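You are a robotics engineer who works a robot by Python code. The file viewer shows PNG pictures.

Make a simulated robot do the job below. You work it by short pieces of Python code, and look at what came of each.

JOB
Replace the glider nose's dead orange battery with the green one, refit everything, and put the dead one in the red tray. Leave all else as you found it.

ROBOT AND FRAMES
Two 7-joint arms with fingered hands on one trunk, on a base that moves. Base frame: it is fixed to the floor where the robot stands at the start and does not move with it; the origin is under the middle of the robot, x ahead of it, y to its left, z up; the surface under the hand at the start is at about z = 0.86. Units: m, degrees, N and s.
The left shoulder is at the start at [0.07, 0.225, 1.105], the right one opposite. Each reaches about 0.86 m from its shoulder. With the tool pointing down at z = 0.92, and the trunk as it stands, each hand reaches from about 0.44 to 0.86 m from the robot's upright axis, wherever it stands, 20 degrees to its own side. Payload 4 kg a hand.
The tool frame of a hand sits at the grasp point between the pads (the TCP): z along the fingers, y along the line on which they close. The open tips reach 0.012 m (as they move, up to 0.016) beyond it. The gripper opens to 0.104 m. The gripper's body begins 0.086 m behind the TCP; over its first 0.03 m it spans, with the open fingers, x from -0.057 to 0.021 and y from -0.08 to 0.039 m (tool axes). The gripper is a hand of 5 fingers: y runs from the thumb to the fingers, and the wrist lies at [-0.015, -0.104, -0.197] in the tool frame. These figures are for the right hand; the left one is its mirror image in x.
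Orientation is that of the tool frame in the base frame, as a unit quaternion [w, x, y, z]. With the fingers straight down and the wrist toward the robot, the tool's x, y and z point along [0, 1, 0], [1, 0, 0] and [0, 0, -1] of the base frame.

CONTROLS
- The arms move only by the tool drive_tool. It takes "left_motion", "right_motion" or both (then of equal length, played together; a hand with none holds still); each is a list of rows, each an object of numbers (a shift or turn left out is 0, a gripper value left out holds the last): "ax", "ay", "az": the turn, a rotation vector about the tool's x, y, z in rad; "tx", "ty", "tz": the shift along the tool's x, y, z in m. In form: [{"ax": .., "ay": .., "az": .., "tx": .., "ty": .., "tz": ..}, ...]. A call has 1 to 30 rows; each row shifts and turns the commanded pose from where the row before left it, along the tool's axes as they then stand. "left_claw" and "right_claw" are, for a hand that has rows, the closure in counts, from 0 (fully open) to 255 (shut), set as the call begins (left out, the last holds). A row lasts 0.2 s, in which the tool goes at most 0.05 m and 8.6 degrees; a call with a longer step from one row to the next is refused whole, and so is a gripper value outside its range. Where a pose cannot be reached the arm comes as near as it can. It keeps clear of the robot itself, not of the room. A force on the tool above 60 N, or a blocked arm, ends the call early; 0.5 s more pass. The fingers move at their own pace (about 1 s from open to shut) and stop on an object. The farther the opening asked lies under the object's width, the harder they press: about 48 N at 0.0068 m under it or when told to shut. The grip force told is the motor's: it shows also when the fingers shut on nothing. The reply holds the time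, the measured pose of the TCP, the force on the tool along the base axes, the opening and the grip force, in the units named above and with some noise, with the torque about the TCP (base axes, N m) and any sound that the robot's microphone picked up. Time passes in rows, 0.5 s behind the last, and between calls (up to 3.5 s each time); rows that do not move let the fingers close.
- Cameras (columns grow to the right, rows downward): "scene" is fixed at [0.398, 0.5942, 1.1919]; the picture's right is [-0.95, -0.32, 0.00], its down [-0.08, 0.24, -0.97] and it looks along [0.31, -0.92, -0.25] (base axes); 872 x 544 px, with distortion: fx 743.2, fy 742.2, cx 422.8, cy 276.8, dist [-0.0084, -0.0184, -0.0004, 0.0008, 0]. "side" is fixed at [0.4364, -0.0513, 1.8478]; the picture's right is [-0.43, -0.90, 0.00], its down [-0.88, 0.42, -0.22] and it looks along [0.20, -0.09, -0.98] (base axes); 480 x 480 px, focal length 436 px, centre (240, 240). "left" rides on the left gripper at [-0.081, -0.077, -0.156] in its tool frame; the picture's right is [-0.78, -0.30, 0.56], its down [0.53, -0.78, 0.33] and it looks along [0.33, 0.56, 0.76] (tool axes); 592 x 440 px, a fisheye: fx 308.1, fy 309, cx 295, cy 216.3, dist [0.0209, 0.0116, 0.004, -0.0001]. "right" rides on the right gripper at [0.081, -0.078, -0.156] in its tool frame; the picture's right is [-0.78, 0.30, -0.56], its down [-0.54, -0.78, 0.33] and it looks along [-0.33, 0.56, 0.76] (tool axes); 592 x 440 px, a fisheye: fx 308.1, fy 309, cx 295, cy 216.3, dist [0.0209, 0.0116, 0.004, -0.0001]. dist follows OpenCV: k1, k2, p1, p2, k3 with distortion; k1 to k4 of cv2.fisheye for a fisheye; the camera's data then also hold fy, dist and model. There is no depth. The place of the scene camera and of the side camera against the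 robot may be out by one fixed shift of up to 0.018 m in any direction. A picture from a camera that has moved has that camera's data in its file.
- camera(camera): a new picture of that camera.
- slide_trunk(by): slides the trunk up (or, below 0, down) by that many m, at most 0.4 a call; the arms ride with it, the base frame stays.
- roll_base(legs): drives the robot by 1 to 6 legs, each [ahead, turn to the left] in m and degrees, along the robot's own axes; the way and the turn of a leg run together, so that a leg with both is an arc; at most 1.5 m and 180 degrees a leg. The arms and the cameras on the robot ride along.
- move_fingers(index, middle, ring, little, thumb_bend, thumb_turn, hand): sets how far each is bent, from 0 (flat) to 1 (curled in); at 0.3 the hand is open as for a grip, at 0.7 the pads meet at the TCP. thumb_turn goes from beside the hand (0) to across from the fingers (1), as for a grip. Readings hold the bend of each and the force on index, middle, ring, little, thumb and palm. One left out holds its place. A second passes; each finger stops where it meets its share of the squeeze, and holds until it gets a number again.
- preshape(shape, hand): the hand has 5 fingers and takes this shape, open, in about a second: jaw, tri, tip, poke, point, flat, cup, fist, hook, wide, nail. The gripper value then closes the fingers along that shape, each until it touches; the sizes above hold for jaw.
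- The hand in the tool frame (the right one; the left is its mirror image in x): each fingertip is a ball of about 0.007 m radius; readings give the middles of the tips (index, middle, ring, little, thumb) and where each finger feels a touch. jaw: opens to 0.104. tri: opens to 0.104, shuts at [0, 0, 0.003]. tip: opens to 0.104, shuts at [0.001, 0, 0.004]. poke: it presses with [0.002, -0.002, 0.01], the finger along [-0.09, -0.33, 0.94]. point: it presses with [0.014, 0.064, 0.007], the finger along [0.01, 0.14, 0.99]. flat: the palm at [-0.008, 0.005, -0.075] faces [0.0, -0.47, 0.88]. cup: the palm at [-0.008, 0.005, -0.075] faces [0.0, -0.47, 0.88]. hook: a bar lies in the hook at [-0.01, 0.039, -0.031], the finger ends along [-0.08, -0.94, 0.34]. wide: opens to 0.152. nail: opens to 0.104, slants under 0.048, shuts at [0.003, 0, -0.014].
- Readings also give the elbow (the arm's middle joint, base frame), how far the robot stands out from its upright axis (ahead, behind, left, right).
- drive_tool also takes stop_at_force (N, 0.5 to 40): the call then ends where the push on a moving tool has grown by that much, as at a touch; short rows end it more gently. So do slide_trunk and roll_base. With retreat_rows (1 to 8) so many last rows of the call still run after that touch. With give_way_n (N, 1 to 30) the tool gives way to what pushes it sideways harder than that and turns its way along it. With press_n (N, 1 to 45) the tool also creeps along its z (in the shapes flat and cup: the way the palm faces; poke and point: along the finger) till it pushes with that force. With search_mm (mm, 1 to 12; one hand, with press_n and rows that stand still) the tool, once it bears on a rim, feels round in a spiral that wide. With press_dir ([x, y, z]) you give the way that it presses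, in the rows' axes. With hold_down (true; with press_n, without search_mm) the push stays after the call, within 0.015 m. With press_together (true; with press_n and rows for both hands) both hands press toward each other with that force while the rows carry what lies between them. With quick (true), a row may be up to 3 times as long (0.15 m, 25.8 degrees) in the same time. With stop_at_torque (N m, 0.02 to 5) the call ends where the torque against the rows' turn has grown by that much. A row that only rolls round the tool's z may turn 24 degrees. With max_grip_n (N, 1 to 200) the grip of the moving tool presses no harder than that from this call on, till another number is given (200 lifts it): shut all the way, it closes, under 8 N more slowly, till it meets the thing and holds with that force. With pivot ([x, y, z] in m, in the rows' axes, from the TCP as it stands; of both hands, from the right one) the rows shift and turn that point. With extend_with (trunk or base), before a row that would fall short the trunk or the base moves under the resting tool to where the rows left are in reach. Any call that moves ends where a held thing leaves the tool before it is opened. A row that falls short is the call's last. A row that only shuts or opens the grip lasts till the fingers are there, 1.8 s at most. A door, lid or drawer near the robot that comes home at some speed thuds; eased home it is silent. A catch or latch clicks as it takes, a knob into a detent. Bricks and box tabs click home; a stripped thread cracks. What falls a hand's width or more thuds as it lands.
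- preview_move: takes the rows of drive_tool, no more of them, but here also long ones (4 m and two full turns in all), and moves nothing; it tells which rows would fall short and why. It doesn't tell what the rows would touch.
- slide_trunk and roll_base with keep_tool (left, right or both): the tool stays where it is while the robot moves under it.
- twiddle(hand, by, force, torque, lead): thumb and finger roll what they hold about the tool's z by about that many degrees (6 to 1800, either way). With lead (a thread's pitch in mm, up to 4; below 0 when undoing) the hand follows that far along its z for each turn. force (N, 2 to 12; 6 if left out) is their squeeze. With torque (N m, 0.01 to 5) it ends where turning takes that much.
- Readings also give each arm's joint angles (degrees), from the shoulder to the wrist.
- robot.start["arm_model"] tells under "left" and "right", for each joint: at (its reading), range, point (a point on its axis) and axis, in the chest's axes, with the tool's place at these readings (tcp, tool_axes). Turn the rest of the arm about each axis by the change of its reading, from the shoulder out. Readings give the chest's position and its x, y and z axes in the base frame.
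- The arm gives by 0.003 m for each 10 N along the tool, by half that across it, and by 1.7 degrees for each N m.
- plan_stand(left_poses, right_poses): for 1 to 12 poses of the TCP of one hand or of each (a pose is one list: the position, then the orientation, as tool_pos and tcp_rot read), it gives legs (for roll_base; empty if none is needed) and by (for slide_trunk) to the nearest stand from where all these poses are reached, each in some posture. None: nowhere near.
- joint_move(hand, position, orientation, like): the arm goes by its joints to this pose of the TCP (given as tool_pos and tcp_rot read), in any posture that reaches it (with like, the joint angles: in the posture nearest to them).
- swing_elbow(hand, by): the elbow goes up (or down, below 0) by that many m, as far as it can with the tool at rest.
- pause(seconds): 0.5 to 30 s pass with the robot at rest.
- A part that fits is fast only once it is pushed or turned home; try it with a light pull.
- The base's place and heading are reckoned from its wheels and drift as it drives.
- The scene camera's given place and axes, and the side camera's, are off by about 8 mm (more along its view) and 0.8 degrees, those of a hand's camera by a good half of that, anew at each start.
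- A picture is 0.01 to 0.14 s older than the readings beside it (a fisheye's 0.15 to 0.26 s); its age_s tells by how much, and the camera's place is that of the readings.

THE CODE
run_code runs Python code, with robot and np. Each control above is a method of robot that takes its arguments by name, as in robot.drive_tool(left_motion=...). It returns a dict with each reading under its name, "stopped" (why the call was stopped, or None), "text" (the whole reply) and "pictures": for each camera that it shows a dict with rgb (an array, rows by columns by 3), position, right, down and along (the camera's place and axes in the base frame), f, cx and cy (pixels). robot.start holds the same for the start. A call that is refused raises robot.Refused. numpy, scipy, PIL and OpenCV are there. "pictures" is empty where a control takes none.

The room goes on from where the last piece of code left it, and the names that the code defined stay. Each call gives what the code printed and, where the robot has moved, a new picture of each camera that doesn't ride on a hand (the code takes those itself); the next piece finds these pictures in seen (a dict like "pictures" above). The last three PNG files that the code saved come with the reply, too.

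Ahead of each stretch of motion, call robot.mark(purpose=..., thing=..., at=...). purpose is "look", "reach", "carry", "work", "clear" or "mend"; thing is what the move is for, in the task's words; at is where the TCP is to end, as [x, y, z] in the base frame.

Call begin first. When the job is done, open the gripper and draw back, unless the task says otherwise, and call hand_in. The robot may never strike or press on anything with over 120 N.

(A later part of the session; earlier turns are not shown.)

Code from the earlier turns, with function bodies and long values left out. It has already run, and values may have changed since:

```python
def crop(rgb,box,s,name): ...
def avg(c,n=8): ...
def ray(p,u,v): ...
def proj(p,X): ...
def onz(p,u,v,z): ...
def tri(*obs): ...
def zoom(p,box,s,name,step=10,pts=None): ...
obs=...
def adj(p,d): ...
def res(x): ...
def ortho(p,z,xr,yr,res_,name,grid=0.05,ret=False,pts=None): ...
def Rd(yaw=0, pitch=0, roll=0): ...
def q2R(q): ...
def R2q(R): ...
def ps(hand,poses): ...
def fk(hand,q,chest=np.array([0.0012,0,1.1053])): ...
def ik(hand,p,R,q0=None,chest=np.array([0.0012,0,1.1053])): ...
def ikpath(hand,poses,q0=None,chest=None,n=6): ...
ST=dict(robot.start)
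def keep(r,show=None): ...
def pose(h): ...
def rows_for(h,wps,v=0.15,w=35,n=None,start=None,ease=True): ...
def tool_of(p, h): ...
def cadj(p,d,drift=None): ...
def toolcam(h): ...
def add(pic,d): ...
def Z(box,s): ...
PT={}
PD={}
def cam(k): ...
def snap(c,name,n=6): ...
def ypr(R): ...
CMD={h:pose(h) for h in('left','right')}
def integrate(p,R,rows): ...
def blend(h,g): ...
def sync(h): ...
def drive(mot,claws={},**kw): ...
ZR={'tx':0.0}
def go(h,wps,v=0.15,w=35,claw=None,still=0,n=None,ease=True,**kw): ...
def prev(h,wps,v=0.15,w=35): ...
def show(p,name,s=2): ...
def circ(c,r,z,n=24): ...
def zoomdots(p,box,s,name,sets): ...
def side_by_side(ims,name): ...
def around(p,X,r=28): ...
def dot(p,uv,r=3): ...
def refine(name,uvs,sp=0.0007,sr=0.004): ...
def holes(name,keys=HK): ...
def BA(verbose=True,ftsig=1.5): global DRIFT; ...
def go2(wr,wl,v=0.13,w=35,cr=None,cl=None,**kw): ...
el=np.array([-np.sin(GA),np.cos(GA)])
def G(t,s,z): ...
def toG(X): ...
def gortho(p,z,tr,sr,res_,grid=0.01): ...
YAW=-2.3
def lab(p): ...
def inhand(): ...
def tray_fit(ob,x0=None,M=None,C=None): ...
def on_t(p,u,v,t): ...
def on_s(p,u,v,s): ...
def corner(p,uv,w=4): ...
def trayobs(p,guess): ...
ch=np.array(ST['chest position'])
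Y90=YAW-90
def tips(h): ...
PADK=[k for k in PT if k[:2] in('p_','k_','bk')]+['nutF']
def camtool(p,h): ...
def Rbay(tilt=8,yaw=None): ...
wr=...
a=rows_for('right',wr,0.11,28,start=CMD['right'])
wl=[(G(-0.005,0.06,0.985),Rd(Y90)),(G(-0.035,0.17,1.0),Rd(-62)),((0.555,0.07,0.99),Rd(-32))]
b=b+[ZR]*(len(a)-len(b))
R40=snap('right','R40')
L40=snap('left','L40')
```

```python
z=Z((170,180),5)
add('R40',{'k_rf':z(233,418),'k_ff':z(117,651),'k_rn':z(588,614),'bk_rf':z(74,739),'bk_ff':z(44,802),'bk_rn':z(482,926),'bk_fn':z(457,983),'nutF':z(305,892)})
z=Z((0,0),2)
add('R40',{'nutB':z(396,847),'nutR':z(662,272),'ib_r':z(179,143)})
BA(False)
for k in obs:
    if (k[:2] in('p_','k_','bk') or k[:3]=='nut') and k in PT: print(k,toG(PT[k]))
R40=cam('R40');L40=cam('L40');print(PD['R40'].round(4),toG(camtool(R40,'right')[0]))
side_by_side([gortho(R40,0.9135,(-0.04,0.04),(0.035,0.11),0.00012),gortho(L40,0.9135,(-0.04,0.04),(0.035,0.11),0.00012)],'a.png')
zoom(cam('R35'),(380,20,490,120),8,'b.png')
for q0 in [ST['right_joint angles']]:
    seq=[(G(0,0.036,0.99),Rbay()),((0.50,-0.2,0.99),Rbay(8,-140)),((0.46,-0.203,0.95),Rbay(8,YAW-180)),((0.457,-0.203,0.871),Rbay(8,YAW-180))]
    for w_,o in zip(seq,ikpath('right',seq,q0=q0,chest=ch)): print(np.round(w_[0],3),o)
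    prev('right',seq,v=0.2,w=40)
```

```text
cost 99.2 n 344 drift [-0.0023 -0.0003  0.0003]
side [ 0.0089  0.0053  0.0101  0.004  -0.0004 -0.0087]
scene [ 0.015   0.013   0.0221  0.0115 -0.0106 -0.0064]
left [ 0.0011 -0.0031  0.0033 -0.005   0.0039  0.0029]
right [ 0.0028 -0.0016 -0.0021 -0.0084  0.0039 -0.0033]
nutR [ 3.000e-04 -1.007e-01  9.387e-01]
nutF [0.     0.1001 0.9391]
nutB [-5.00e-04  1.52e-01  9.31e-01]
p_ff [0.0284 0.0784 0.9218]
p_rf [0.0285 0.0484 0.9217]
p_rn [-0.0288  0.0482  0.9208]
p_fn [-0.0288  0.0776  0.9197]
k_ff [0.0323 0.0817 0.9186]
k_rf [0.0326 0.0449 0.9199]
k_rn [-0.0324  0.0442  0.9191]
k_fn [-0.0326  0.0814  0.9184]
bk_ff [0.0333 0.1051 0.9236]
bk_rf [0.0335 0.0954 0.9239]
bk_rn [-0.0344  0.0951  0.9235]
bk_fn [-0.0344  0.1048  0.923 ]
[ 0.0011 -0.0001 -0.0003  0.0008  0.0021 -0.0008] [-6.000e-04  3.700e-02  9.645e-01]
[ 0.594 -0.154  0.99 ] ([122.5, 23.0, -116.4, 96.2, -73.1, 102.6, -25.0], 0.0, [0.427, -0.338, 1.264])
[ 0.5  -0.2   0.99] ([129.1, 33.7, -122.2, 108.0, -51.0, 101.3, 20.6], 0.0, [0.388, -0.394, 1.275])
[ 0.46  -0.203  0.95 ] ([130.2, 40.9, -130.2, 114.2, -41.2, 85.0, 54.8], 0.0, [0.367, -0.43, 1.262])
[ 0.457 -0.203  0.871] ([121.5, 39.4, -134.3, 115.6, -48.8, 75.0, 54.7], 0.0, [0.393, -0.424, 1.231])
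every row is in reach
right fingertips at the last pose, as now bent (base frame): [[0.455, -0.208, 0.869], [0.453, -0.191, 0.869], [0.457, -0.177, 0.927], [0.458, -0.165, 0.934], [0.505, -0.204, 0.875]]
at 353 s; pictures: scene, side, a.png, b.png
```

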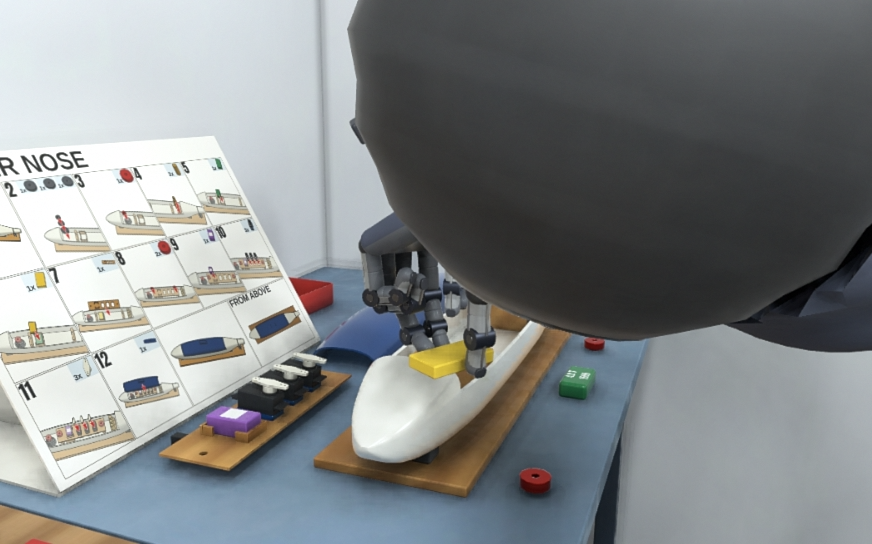

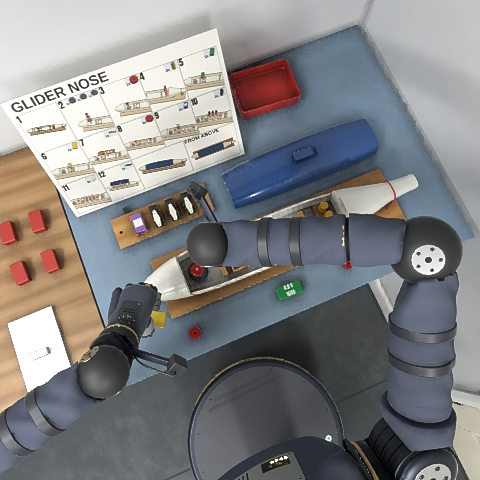

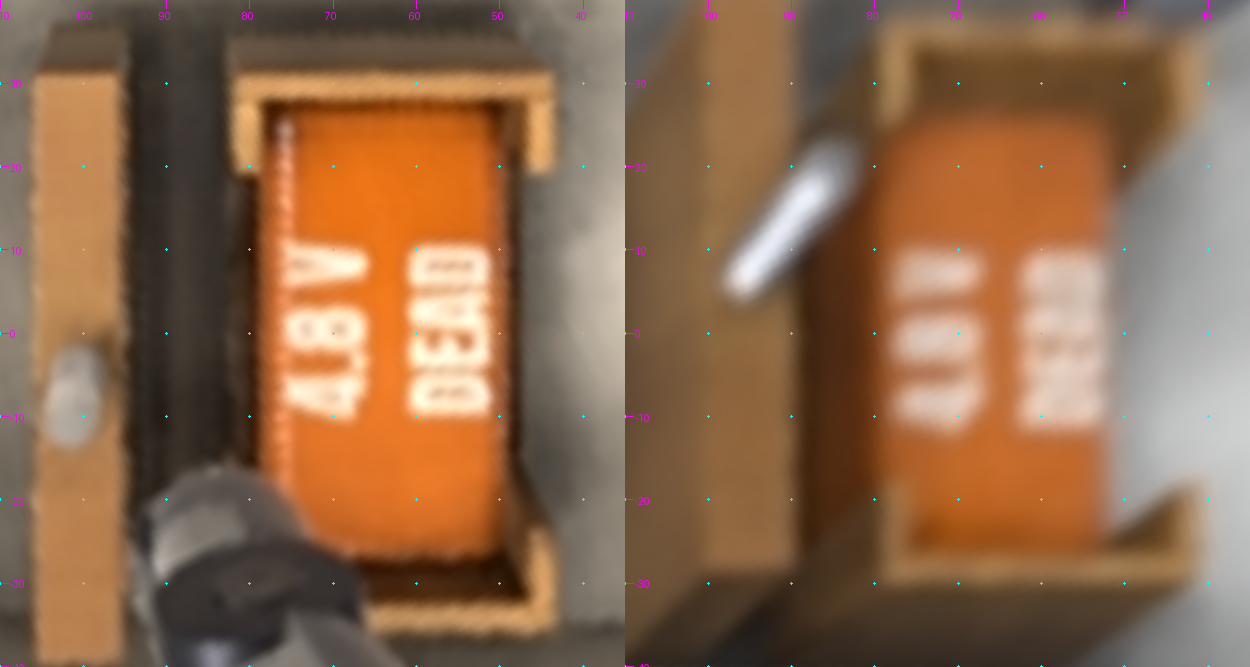

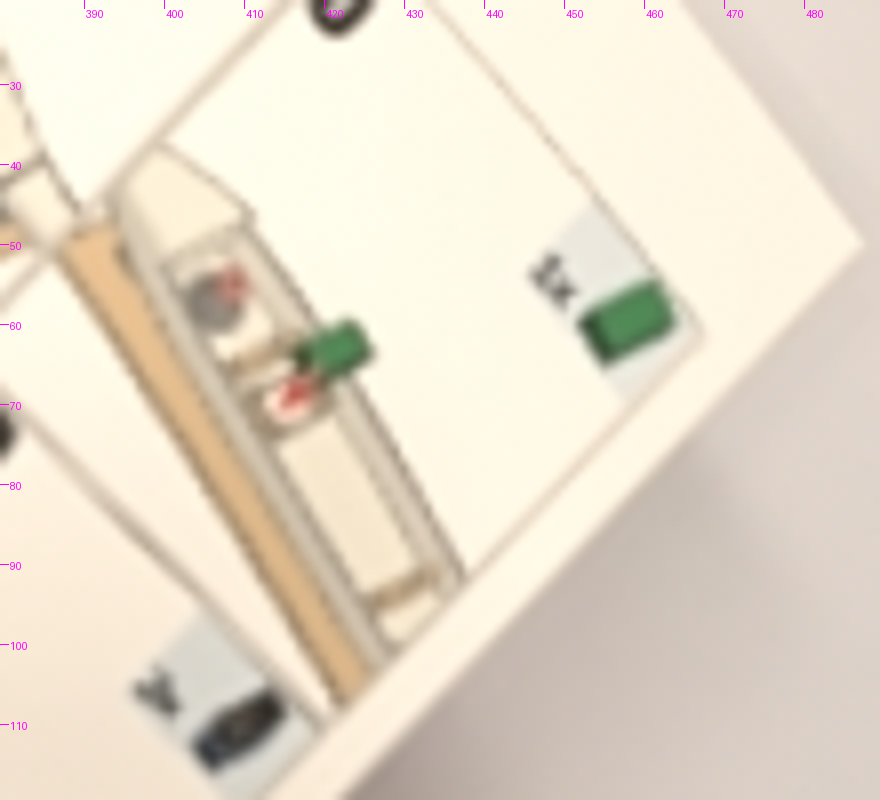

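```python
print(toG(CMD['right'][0]))
go('right',[(G(0.001,0.0373,0.935),Rbay())],v=0.035,max_grip_n=14)
go('right',[(G(0.001,0.0373,0.9045),Rbay())],v=0.018,ease=False,stop_at_force=4)
print([toG(x).tolist() for x in tips('right')],ST['right_touch'])
R41=snap('right','R41');L41=snap('left','L41')
zoom(R41,(200,200,370,400),5,'b.png',10,pts=list(proj(R41,tips('right')))+list(proj(R41,[PT[k] for k in PADK if k[0]!='p'])))
zoom(L41,(340,20,470,150),7,'c.png',10)
```

```text
[1.000e-04 3.650e-02 9.648e-01]
t=354.1 right pos [0.5969, -0.151, 0.9343] ypr [-92.3, -8.0, -0.2] F [0.3, 0.0, -0.4] Tq [0.01, 0.0, -0.01] w 0.0354 g 0.0 ff [0.0, 0.0, 0.0, 0.0, 0.0, 0.0]
   > right joints allow a turn about the tool's z of: [210.0, -140.0]
t=356.4 right pos [0.5952, -0.1513, 0.9046] ypr [-92.3, -8.0, -0.2] F [-0.7, -0.3, 0.4] Tq [0.01, -0.02, -0.02] w 0.0359 g 0.7 ff [0.0, 0.1, 0.0, 0.0, 0.4, 0.0]
   > right joints allow a turn about the tool's z of: [210.0, -130.0]
[[0.0062, 0.0373, 0.9021], [-0.0108, 0.0337, 0.9021], [-0.024, 0.0369, 0.9601], [-0.0362, 0.0375, 0.9674], [0.0011, 0.0866, 0.9079]] [None, None, None, None, [0.0004, -0.0415, -0.0015]]
at 356 s; pictures: scene, side, b.png, c.png
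```

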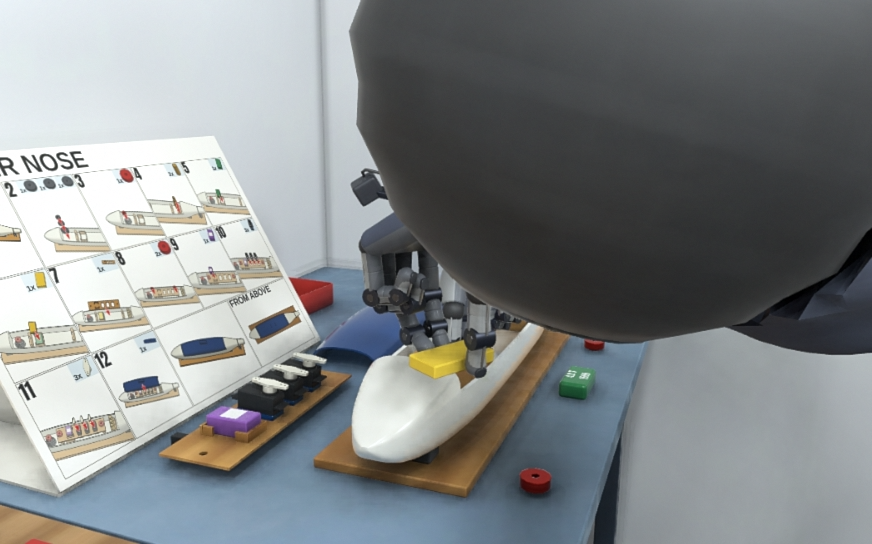

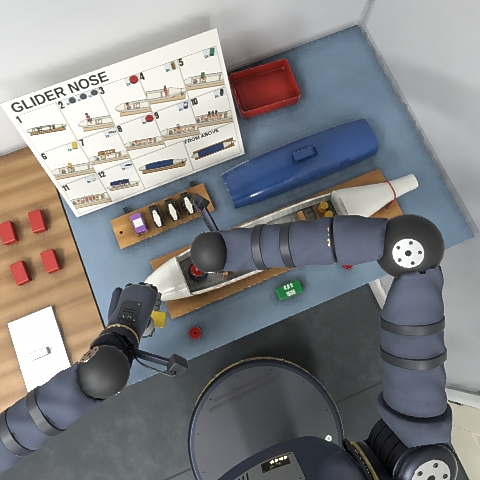

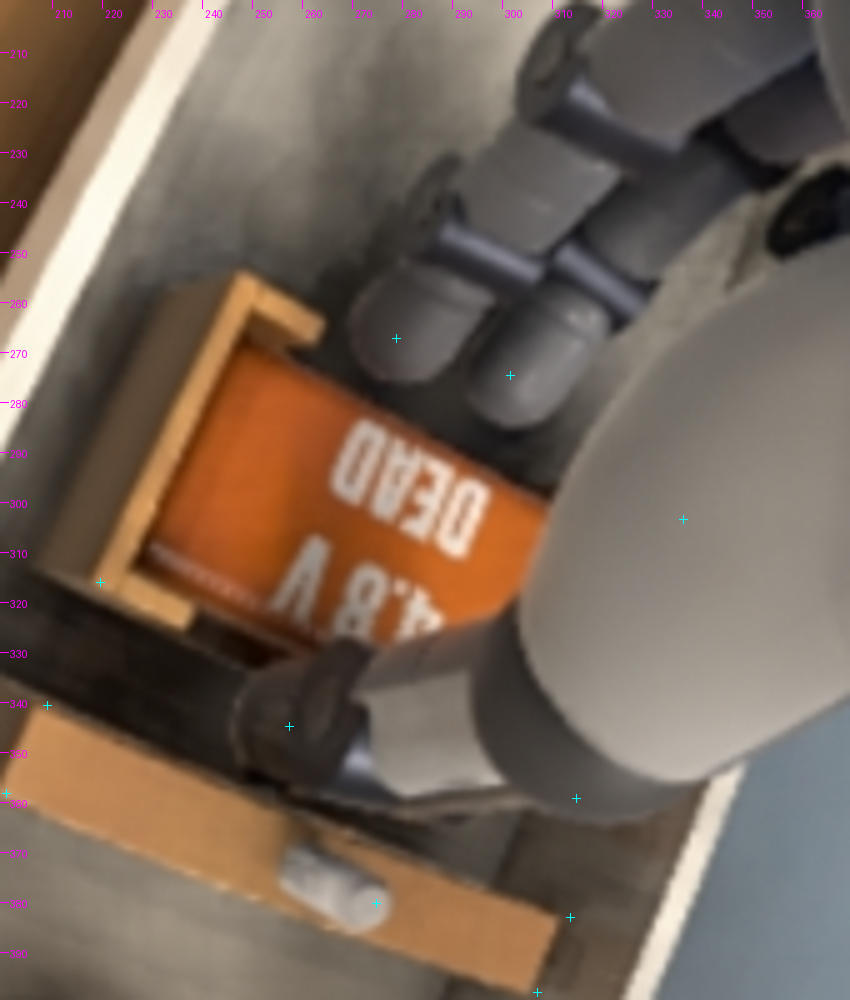

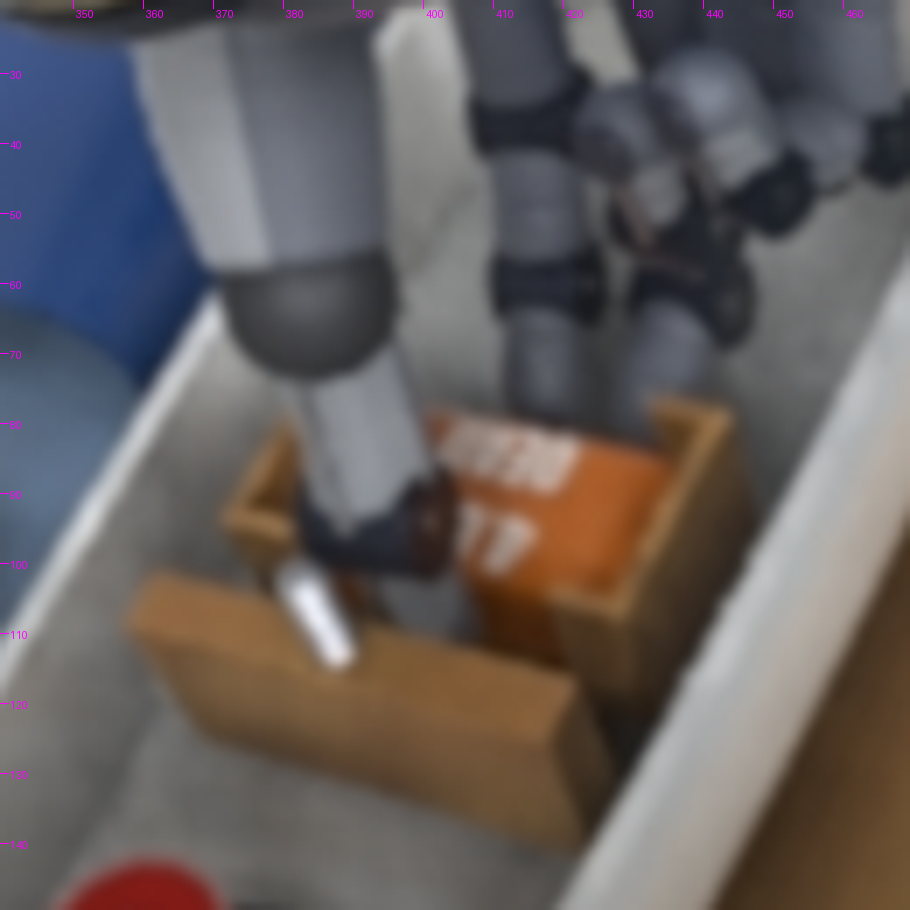

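```python
p,R=CMD['right']
go('right',[(p+[0,0,-0.002],None)],n=2)
keep(robot.move_fingers(index=0.88,middle=0.88,thumb_bend=0.47,hand='right'),'right')
print(ST['right_bend'],ST['right_fingertips'],ST['right_touch']);print([toG(x).tolist() for x in tips('right')])
R42=snap('right','R42')
zoom(R42,(200,200,370,400),5,'b.png',10)
```

```text
t=357.3 right pos [0.5951, -0.1528, 0.9049] ypr [-92.3, -8.0, -0.2] F [0.4, -0.1, 2.5] Tq [-0.01, 0.01, -0.01] w 0.036 g 0.3 ff [0.6, 1.3, 0.1, 0.0, 0.2, 0.0]
   > right joints allow a turn about the tool's z of: [210.0, -130.0]
t=358.6 right pos [0.595, -0.1504, 0.9039] ypr [-92.5, -7.9, 0.1] F [0.7, 3.5, 1.4] Tq [0.02, -0.01, -0.05] w 0.0273 g 6.6 ff [3.4, 2.0, 0.0, 0.1, 8.7, 0.1]
[0.75, 0.73, 0.95, 0.97, 0.46, 1.0] [[0.0053, -0.0041, -0.0028], [-0.01, -0.0017, -0.0002], [-0.0249, -0.0064, -0.0551], [-0.0371, -0.008, -0.0622], [-0.0012, -0.0454, 0.0036]] [[0.0075, -0.0071, 0.0032], [-0.0138, -0.0051, 0.0062], None, None, [-0.0018, -0.0399, -0.0004]]
[[0.0058, 0.0428, 0.9072], [-0.0095, 0.0408, 0.9043], [-0.0245, 0.038, 0.9593], [-0.0367, 0.0387, 0.9666], [-0.0005, 0.0846, 0.9066]]
at 359 s; pictures: scene, side, b.png
```

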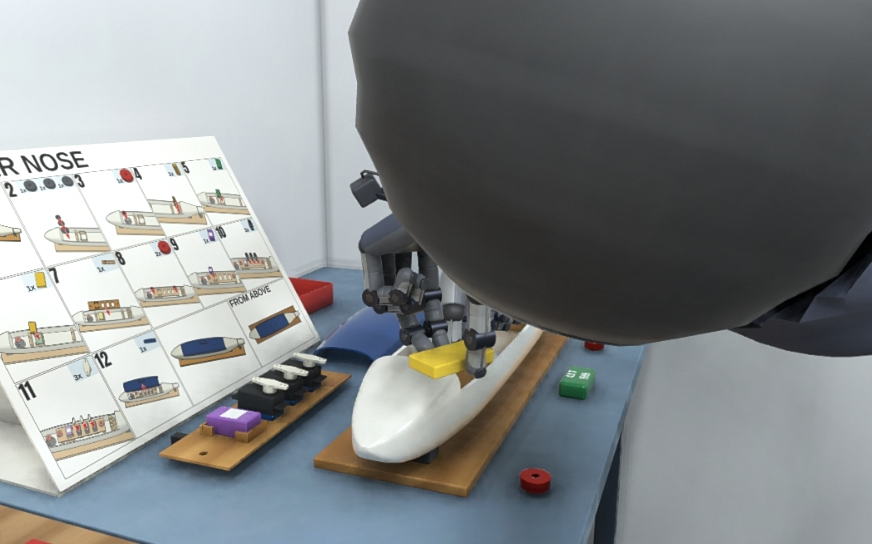

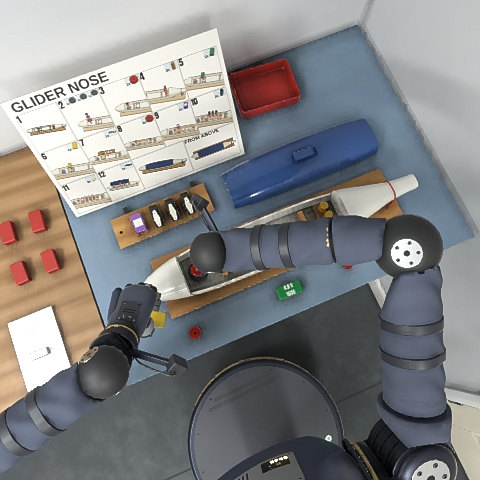

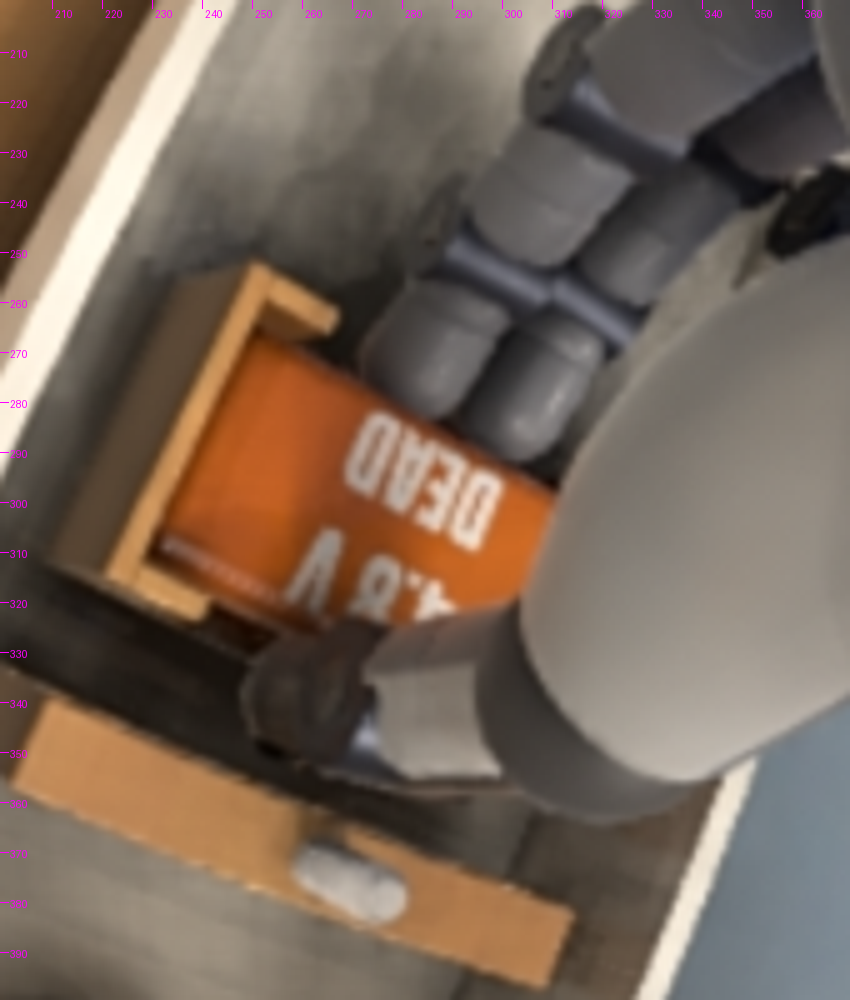

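```python
BAT_GRIP=CMD['right']
robot.mark(purpose='carry',thing='orange battery',at=[0.96,-0.37,0.885])
p,R=CMD['right']
go('right',[(p+np.r_[el*0.0005,0.002],None),(p+np.r_[el*0.0006,0.008],None)],v=0.012,still=2,stop_at_force=10)
print(ST['right_bend'],ST['right_fingertips'],ST['right_touch']);print([toG(x).tolist() for x in tips('right')])
R43=snap('right','R43');L43=snap('left','L43')
zoom(R43,(200,200,370,400),5,'b.png',10)
zoom(L43,(340,20,470,150),7,'c.png',10)
```

```text
t=360.2 right pos [0.595, -0.1489, 0.9099] ypr [-92.3, -8.0, 0.1] F [1.2, 6.2, -2.7] Tq [-0.07, 0.02, -0.08] w 0.0252 g 11.1 ff [5.5, 2.7, 0.0, 0.0, 13.4, 0.1]
   > right joints allow a turn about the tool's z of: [210.0, -130.0]
[0.74, 0.74, 0.95, 0.97, 0.47, 1.0] [[0.0039, -0.0027, -0.0015], [-0.0101, -0.0016, -0.0015], [-0.0249, -0.0064, -0.0551], [-0.0371, -0.008, -0.0622], [-0.0015, -0.0433, 0.0042]] [[0.0032, -0.0079, -0.002], [-0.0107, -0.0079, -0.0014], None, None, [-0.0022, -0.0376, 0.0002]]
[[0.0043, 0.0431, 0.9118], [-0.0097, 0.042, 0.9116], [-0.0245, 0.0393, 0.9653], [-0.0368, 0.0399, 0.9726], [-0.0011, 0.0841, 0.9118]]
at 360 s; pictures: scene, side, b.png, c.png
```

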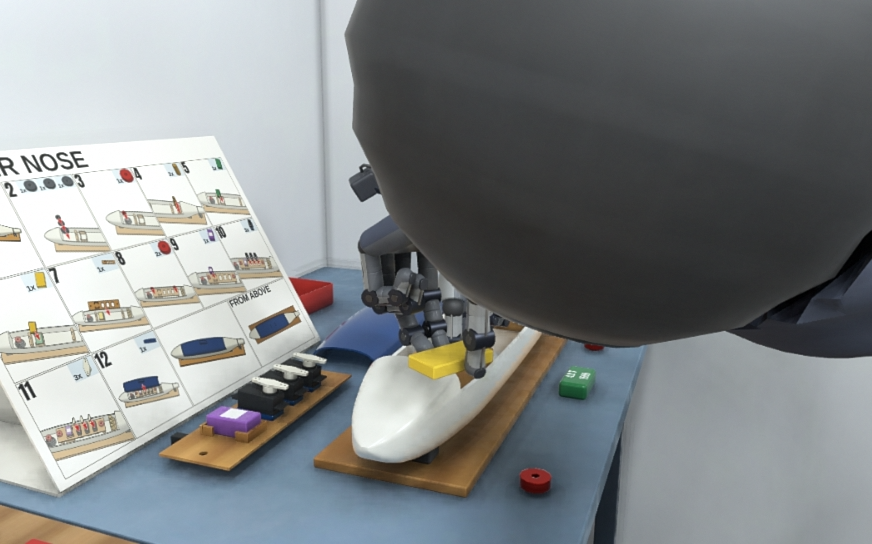

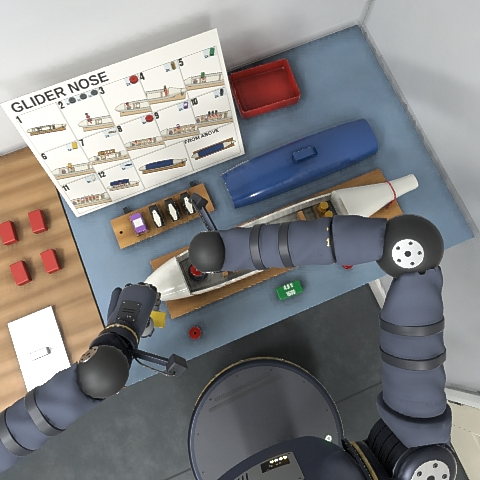

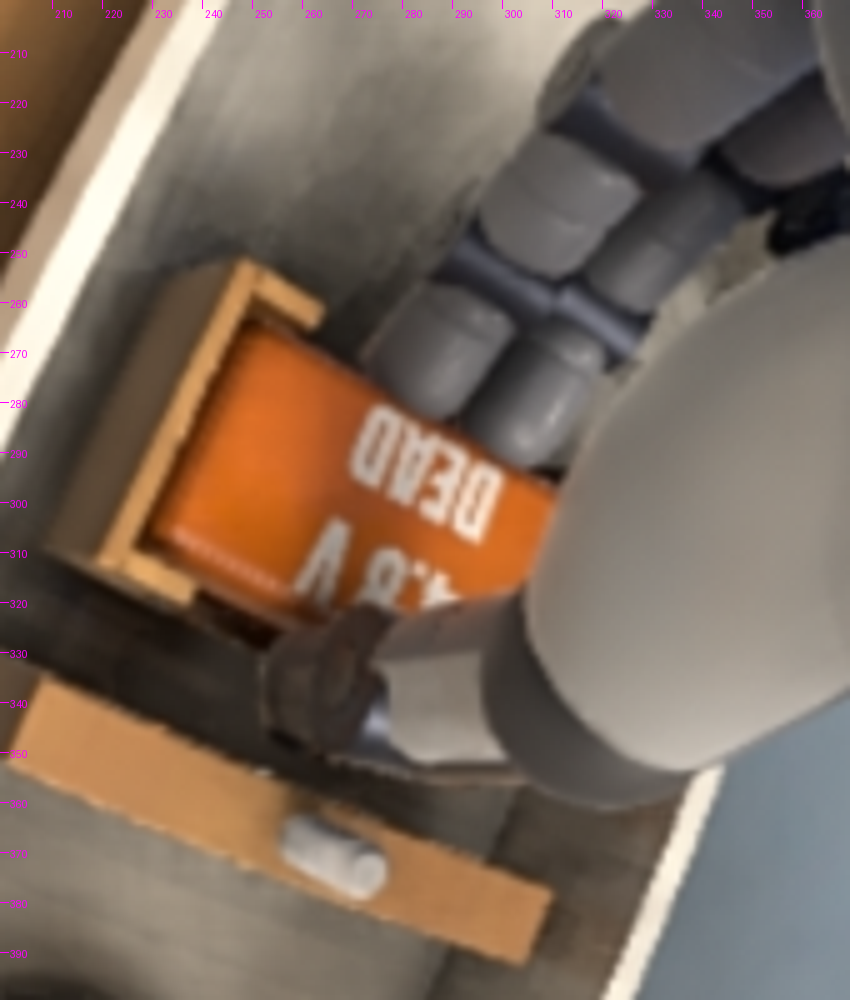

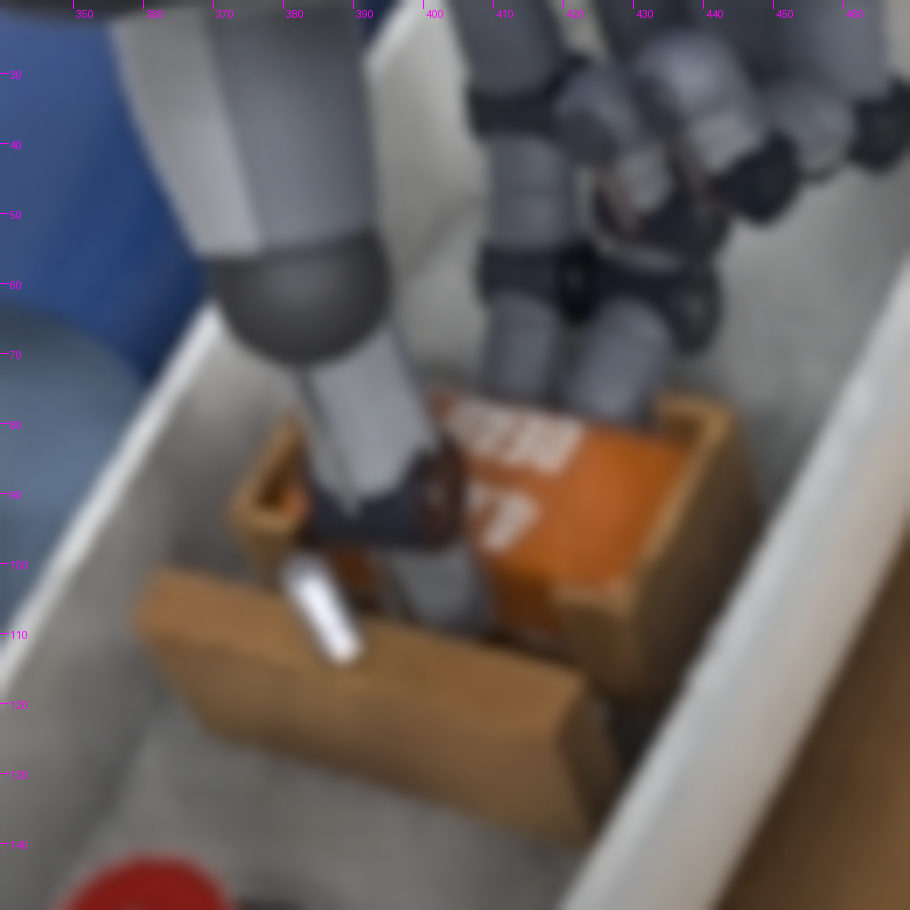

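```python
p,R=CMD['right']
go('right',[(p+np.r_[el*0.0025,0.001],None),(p+np.r_[el*0.0028,0.012],None),(p+np.r_[el*0.0025,0.032],None)],v=0.02)
print(ST['right_bend'],ST['right_fingertips'],ST['right_touch']);print([toG(x).tolist() for x in tips('right')])
R44=snap('right','R44');L44=snap('left','L44')
zoom(R44,(200,200,370,400),5,'b.png',10)
zoom(L44,(340,20,470,150),7,'c.png',10)
for pit in[20,26,32]:
    wp=[(G(0.01,0.03,0.99),Rbay()),((0.72,-0.27,1.01),Rd(-50,5)),((0.88,-0.36,0.975),Rd(-15,pit-5)),((0.955,-0.372,0.94),Rd(-10,pit)),((0.962,-0.372,0.89),Rd(-10,pit))]
    print(pit,ikpath('right',wp,q0=ST['right_joint angles'],chest=ch)[-1]);prev('right',wp,v=0.15,w=35)
```

```text
t=362.7 right pos [0.5935, -0.1483, 0.9429] ypr [-92.3, -8.0, 0.1] F [0.8, 0.0, -0.3] Tq [-0.02, -0.02, 0.01] w 0.0254 g 10.9 ff [7.0, 4.4, 0.1, 0.0, 11.6, 0.0]
   > right joints allow a turn about the tool's z of: [210.0, -140.0]
[0.74, 0.73, 0.95, 0.97, 0.49, 1.0] [[0.0038, -0.0023, -0.0024], [-0.0109, -0.0025, -0.0014], [-0.0249, -0.0064, -0.0551], [-0.0371, -0.008, -0.0622], [-0.0024, -0.0421, 0.0028]] [[0.0041, -0.0071, -0.0007], [-0.0118, -0.0063, -0.0004], None, None, [-0.0032, -0.0374, 0.001]]
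[[0.0027, 0.0431, 0.9456], [-0.012, 0.0435, 0.9446], [-0.0261, 0.0398, 0.9983], [-0.0383, 0.0404, 1.0056], [-0.0035, 0.0833, 0.946]]
20 ([84.2, 15.9, -96.6, 9.1, -89.8, 25.0, -172.0], 9.69, [0.481, -0.297, 1.07])
right hand would fall short: row 18, 19 (row 18: joint 7 at its end (1 is at the shoulder); short by 0.009 m and 0.0 degrees; no clear posture reaches the last pose from here; it does with the base 0.1 m ahead and 0.0 to the left; with extend_with the robot looks for a place from which the rows are in reach)
right fingertips at the last pose, as now bent (base frame): [[0.96, -0.369, 0.892], [0.958, -0.384, 0.891], [0.932, -0.393, 0.94], [0.927, -0.405, 0.946], [0.923, -0.369, 0.873]]
26 ([84.6, 18.0, -108.8, 13.8, -85.9, 17.8, -163.7], 0.0, [0.478, -0.31, 1.068])
every row is in reach
right fingertips at the last pose, as now bent (base frame): [[0.96, -0.369, 0.891], [0.958, -0.384, 0.891], [0.927, -0.392, 0.937], [0.921, -0.404, 0.943], [0.925, -0.37, 0.869]]
32 ([89.5, 22.3, -130.6, 28.3, -126.1, 9.7, -103.4], 0.0, [0.471, -0.337, 1.089])
every row is in reach
right fingertips at the last pose, as now bent (base frame): [[0.96, -0.369, 0.891], [0.958, -0.384, 0.891], [0.923, -0.392, 0.933], [0.916, -0.403, 0.939], [0.928, -0.37, 0.866]]
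at 363 s; pictures: scene, side, b.png, c.png
```

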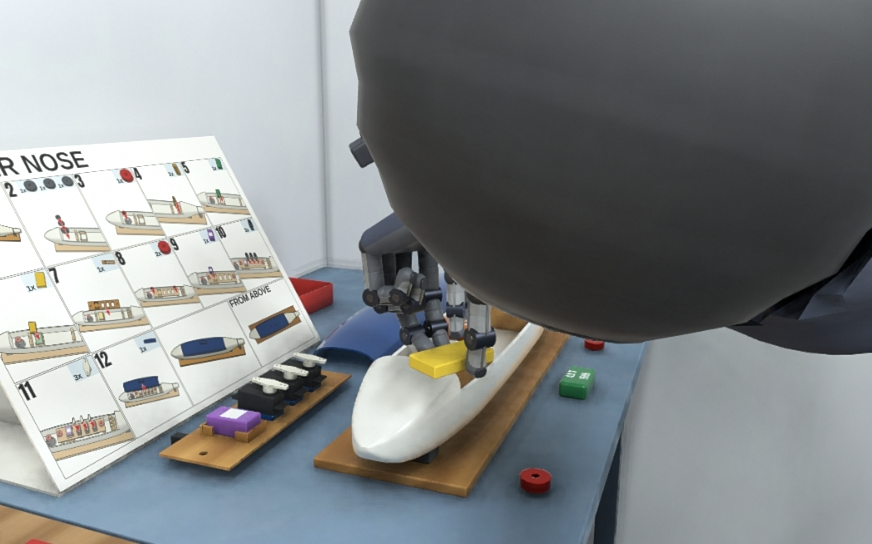

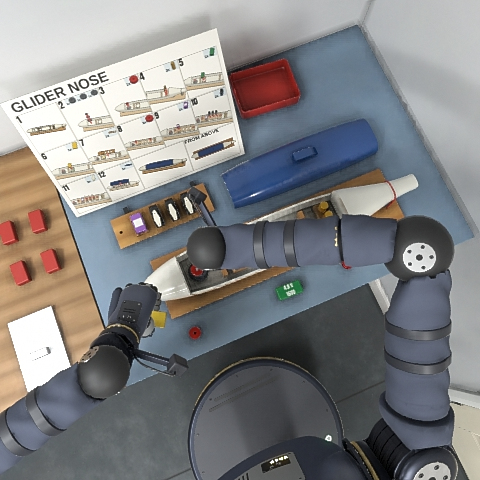

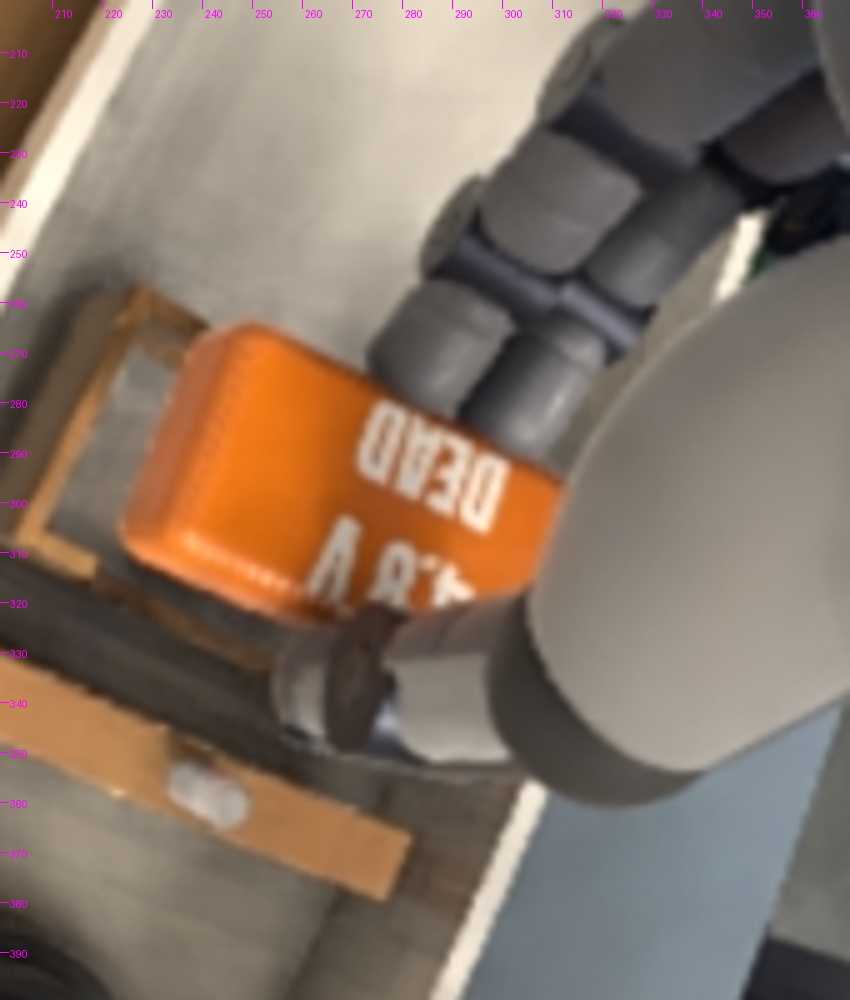

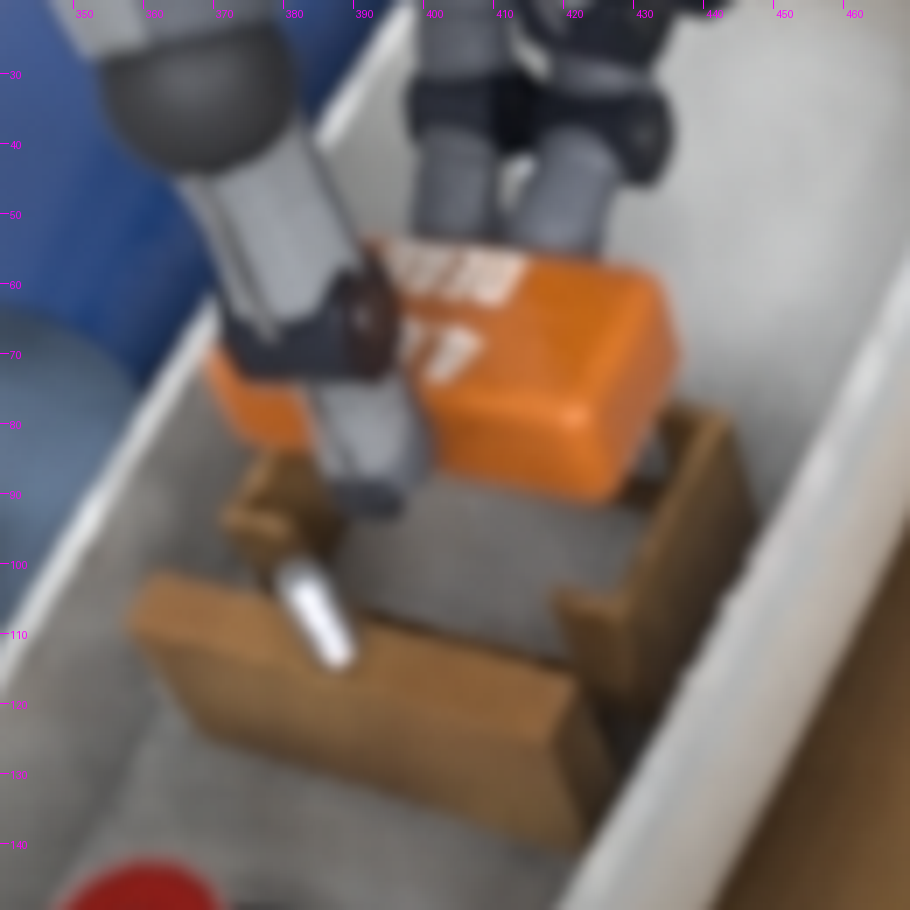

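```python
print('board top right',tri((cam('T'),216.5,28),(cam('R35'),487.3,50.2)))
Rr=Rd(-7,26)
wp=[(G(0.012,0.03,0.985),Rbay()),((0.72,-0.28,1.005),Rd(-50,5)),((0.87,-0.375,0.975),Rd(-12,21)),((0.955,-0.382,0.935),Rr)]
prev('right',wp+[((0.962,-0.382,0.89),Rr)],v=0.15,w=35)
go('right',wp,v=0.13,w=33)
print(ST['right_fingertips'],ST['right_touch'],ST['stands out'])
R45=snap('right','R45');show(R45,'a.png')
L45=snap('left','L45');zoom(L45,(340,20,470,150),7,'c.png',10)
```

```text
board top right (array([ 0.9656, -0.259 ,  1.126 ]), [0.0002, 0.0002])
right hand would fall short: row 20 (row 20: joint 7 at its end (1 is at the shoulder); short by 0.015 m and 0.0 degrees; the last pose is in reach with the trunk moved by -0.05 m; with extend_with the robot looks for a place from which the rows are in reach)
right fingertips at the last pose, as now bent (base frame): [[0.959, -0.379, 0.891], [0.959, -0.394, 0.891], [0.928, -0.404, 0.937], [0.923, -0.416, 0.943], [0.925, -0.382, 0.869]]
t=367.2 right pos [0.9536, -0.3849, 0.9358] ypr [-7.1, 26.1, 0.2] F [-1.2, 0.1, 0.0] Tq [0.01, -0.04, -0.01] w 0.0254 g 11.6 ff [6.7, 4.5, 0.1, 0.0, 11.6, 0.1]
   > right joints allow a turn about the tool's z of: [0.0, 0.0]
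[[0.0038, -0.0023, -0.0024], [-0.0109, -0.0025, -0.0014], [-0.0249, -0.0064, -0.0551], [-0.0371, -0.008, -0.0622], [-0.0039, -0.0423, 0.003]] [[0.0046, -0.007, -0.0016], [-0.0109, -0.0059, -0.0006], None, None, [-0.003, -0.0373, 0.0004]] [0.892, 0.27, 0.504, 0.444]
at 367 s; pictures: scene, side, a.png, c.png
```

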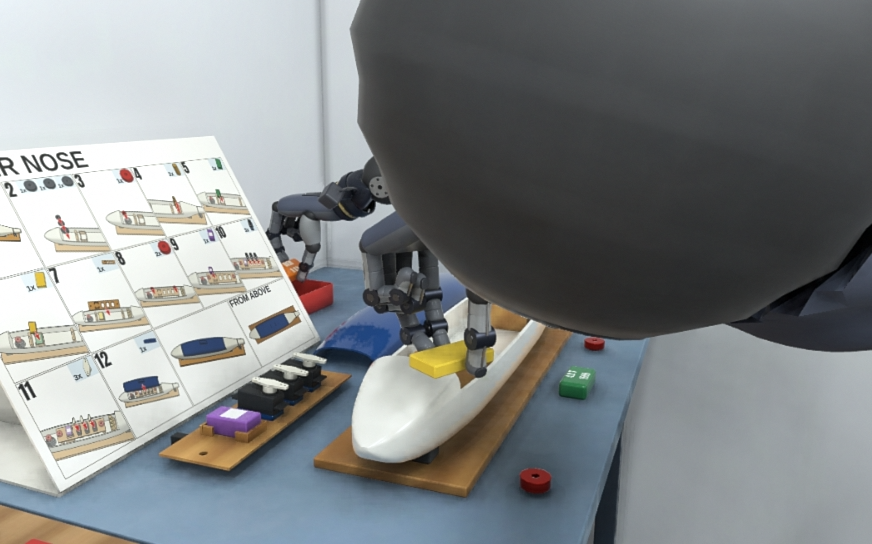

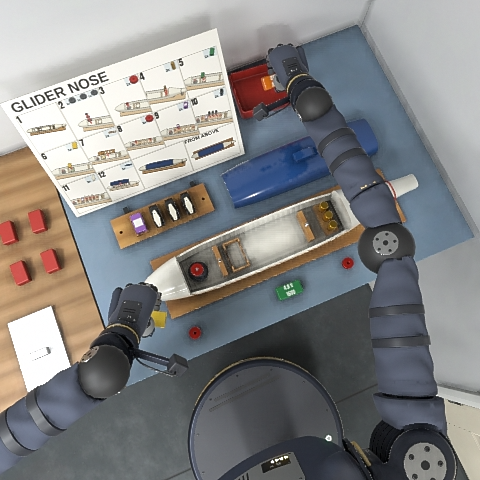

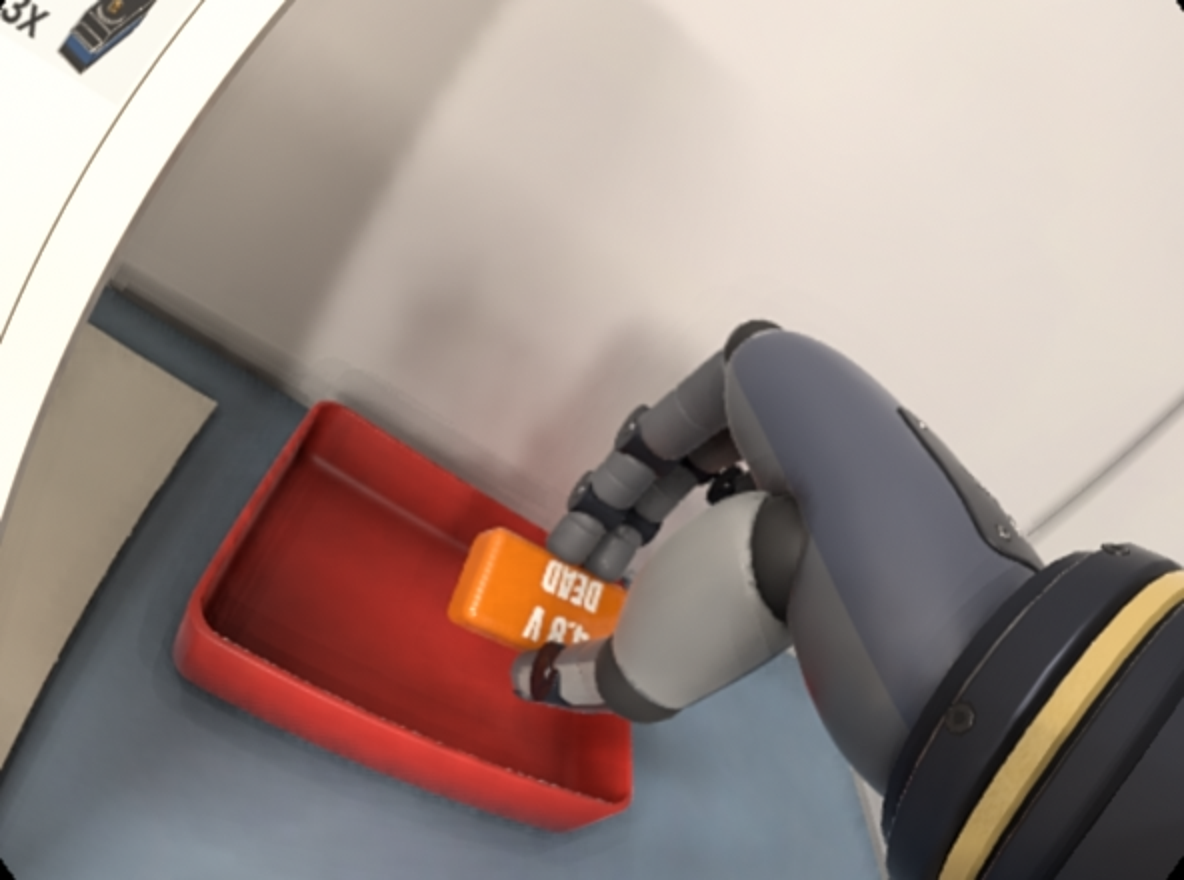

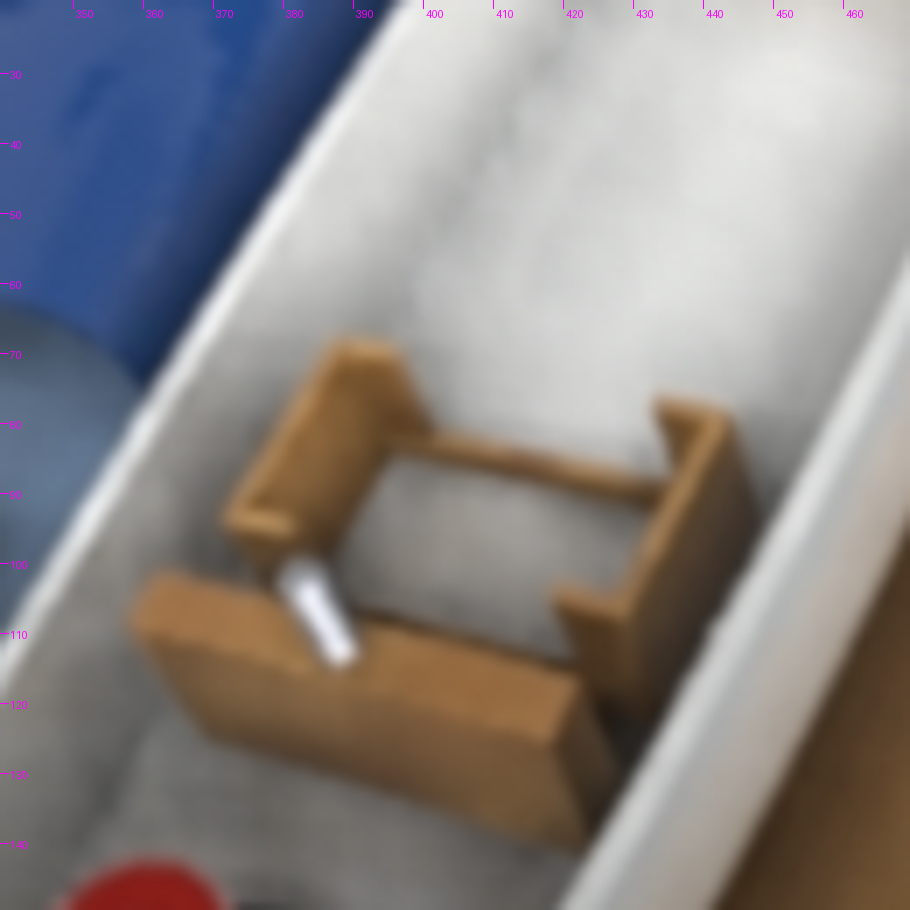

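```python
import inspect
ps=snap('side','s_a');pc=snap('scene','c_a');pr=snap('right','r_a')
print(tips('right'));print(ST['right_bend'],ST['right_joint angles'],ST['right_elbow'])
show(pr,'a1.png');show(ps,'a2.png');show(pc,'a3.png')
for P,R in [((0.962,-0.372,0.893),Rd(-10,26)),((0.962,-0.372,0.893),Rd(-10,30)),((0.958,-0.368,0.893),Rd(-10,26)),((0.96,-0.37,0.893),Rd(-10,22))]:
    prev('right',[(P,R)],v=0.05)
```

```text
[[ 0.95096615 -0.38075102  0.93695707]
 [ 0.94942728 -0.39536876  0.93591612]
 [ 0.92076235 -0.40611743  0.98236704]
 [ 0.91474049 -0.41768892  0.98799268]
 [ 0.91674496 -0.38420752  0.91447569]]
[0.74, 0.73, 0.95, 0.97, 0.49, 1.0] [90.7, 25.9, -109.5, 26.2, -88.1, 20.0, -162.2] [0.4647, -0.3518, 1.101]
every row is in reach
right fingertips at the last pose, as now bent (base frame): [[0.96, -0.367, 0.894], [0.959, -0.382, 0.894], [0.928, -0.391, 0.94], [0.922, -0.402, 0.946], [0.925, -0.369, 0.872]]
every row is in reach
right fingertips at the last pose, as now bent (base frame): [[0.96, -0.367, 0.894], [0.959, -0.382, 0.894], [0.924, -0.39, 0.937], [0.918, -0.401, 0.943], [0.927, -0.37, 0.87]]
every row is in reach
right fingertips at the last pose, as now bent (base frame): [[0.956, -0.364, 0.894], [0.955, -0.379, 0.894], [0.924, -0.387, 0.94], [0.918, -0.398, 0.946], [0.921, -0.366, 0.872]]
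right hand would fall short: row 5 (row 5: joint 7 at its end (1 is at the shoulder); short by 0.006 m and 1.0 degrees; the last pose is in reach with the trunk moved by -0.05 m; with extend_with the robot looks for a place from which the rows are in reach)
right fingertips at the last pose, as now bent (base frame): [[0.958, -0.366, 0.894], [0.957, -0.381, 0.894], [0.929, -0.39, 0.942], [0.923, -0.401, 0.948], [0.922, -0.367, 0.875]]
at 367 s; pictures: scene, side, a1.png, a2.png, a3.png
```

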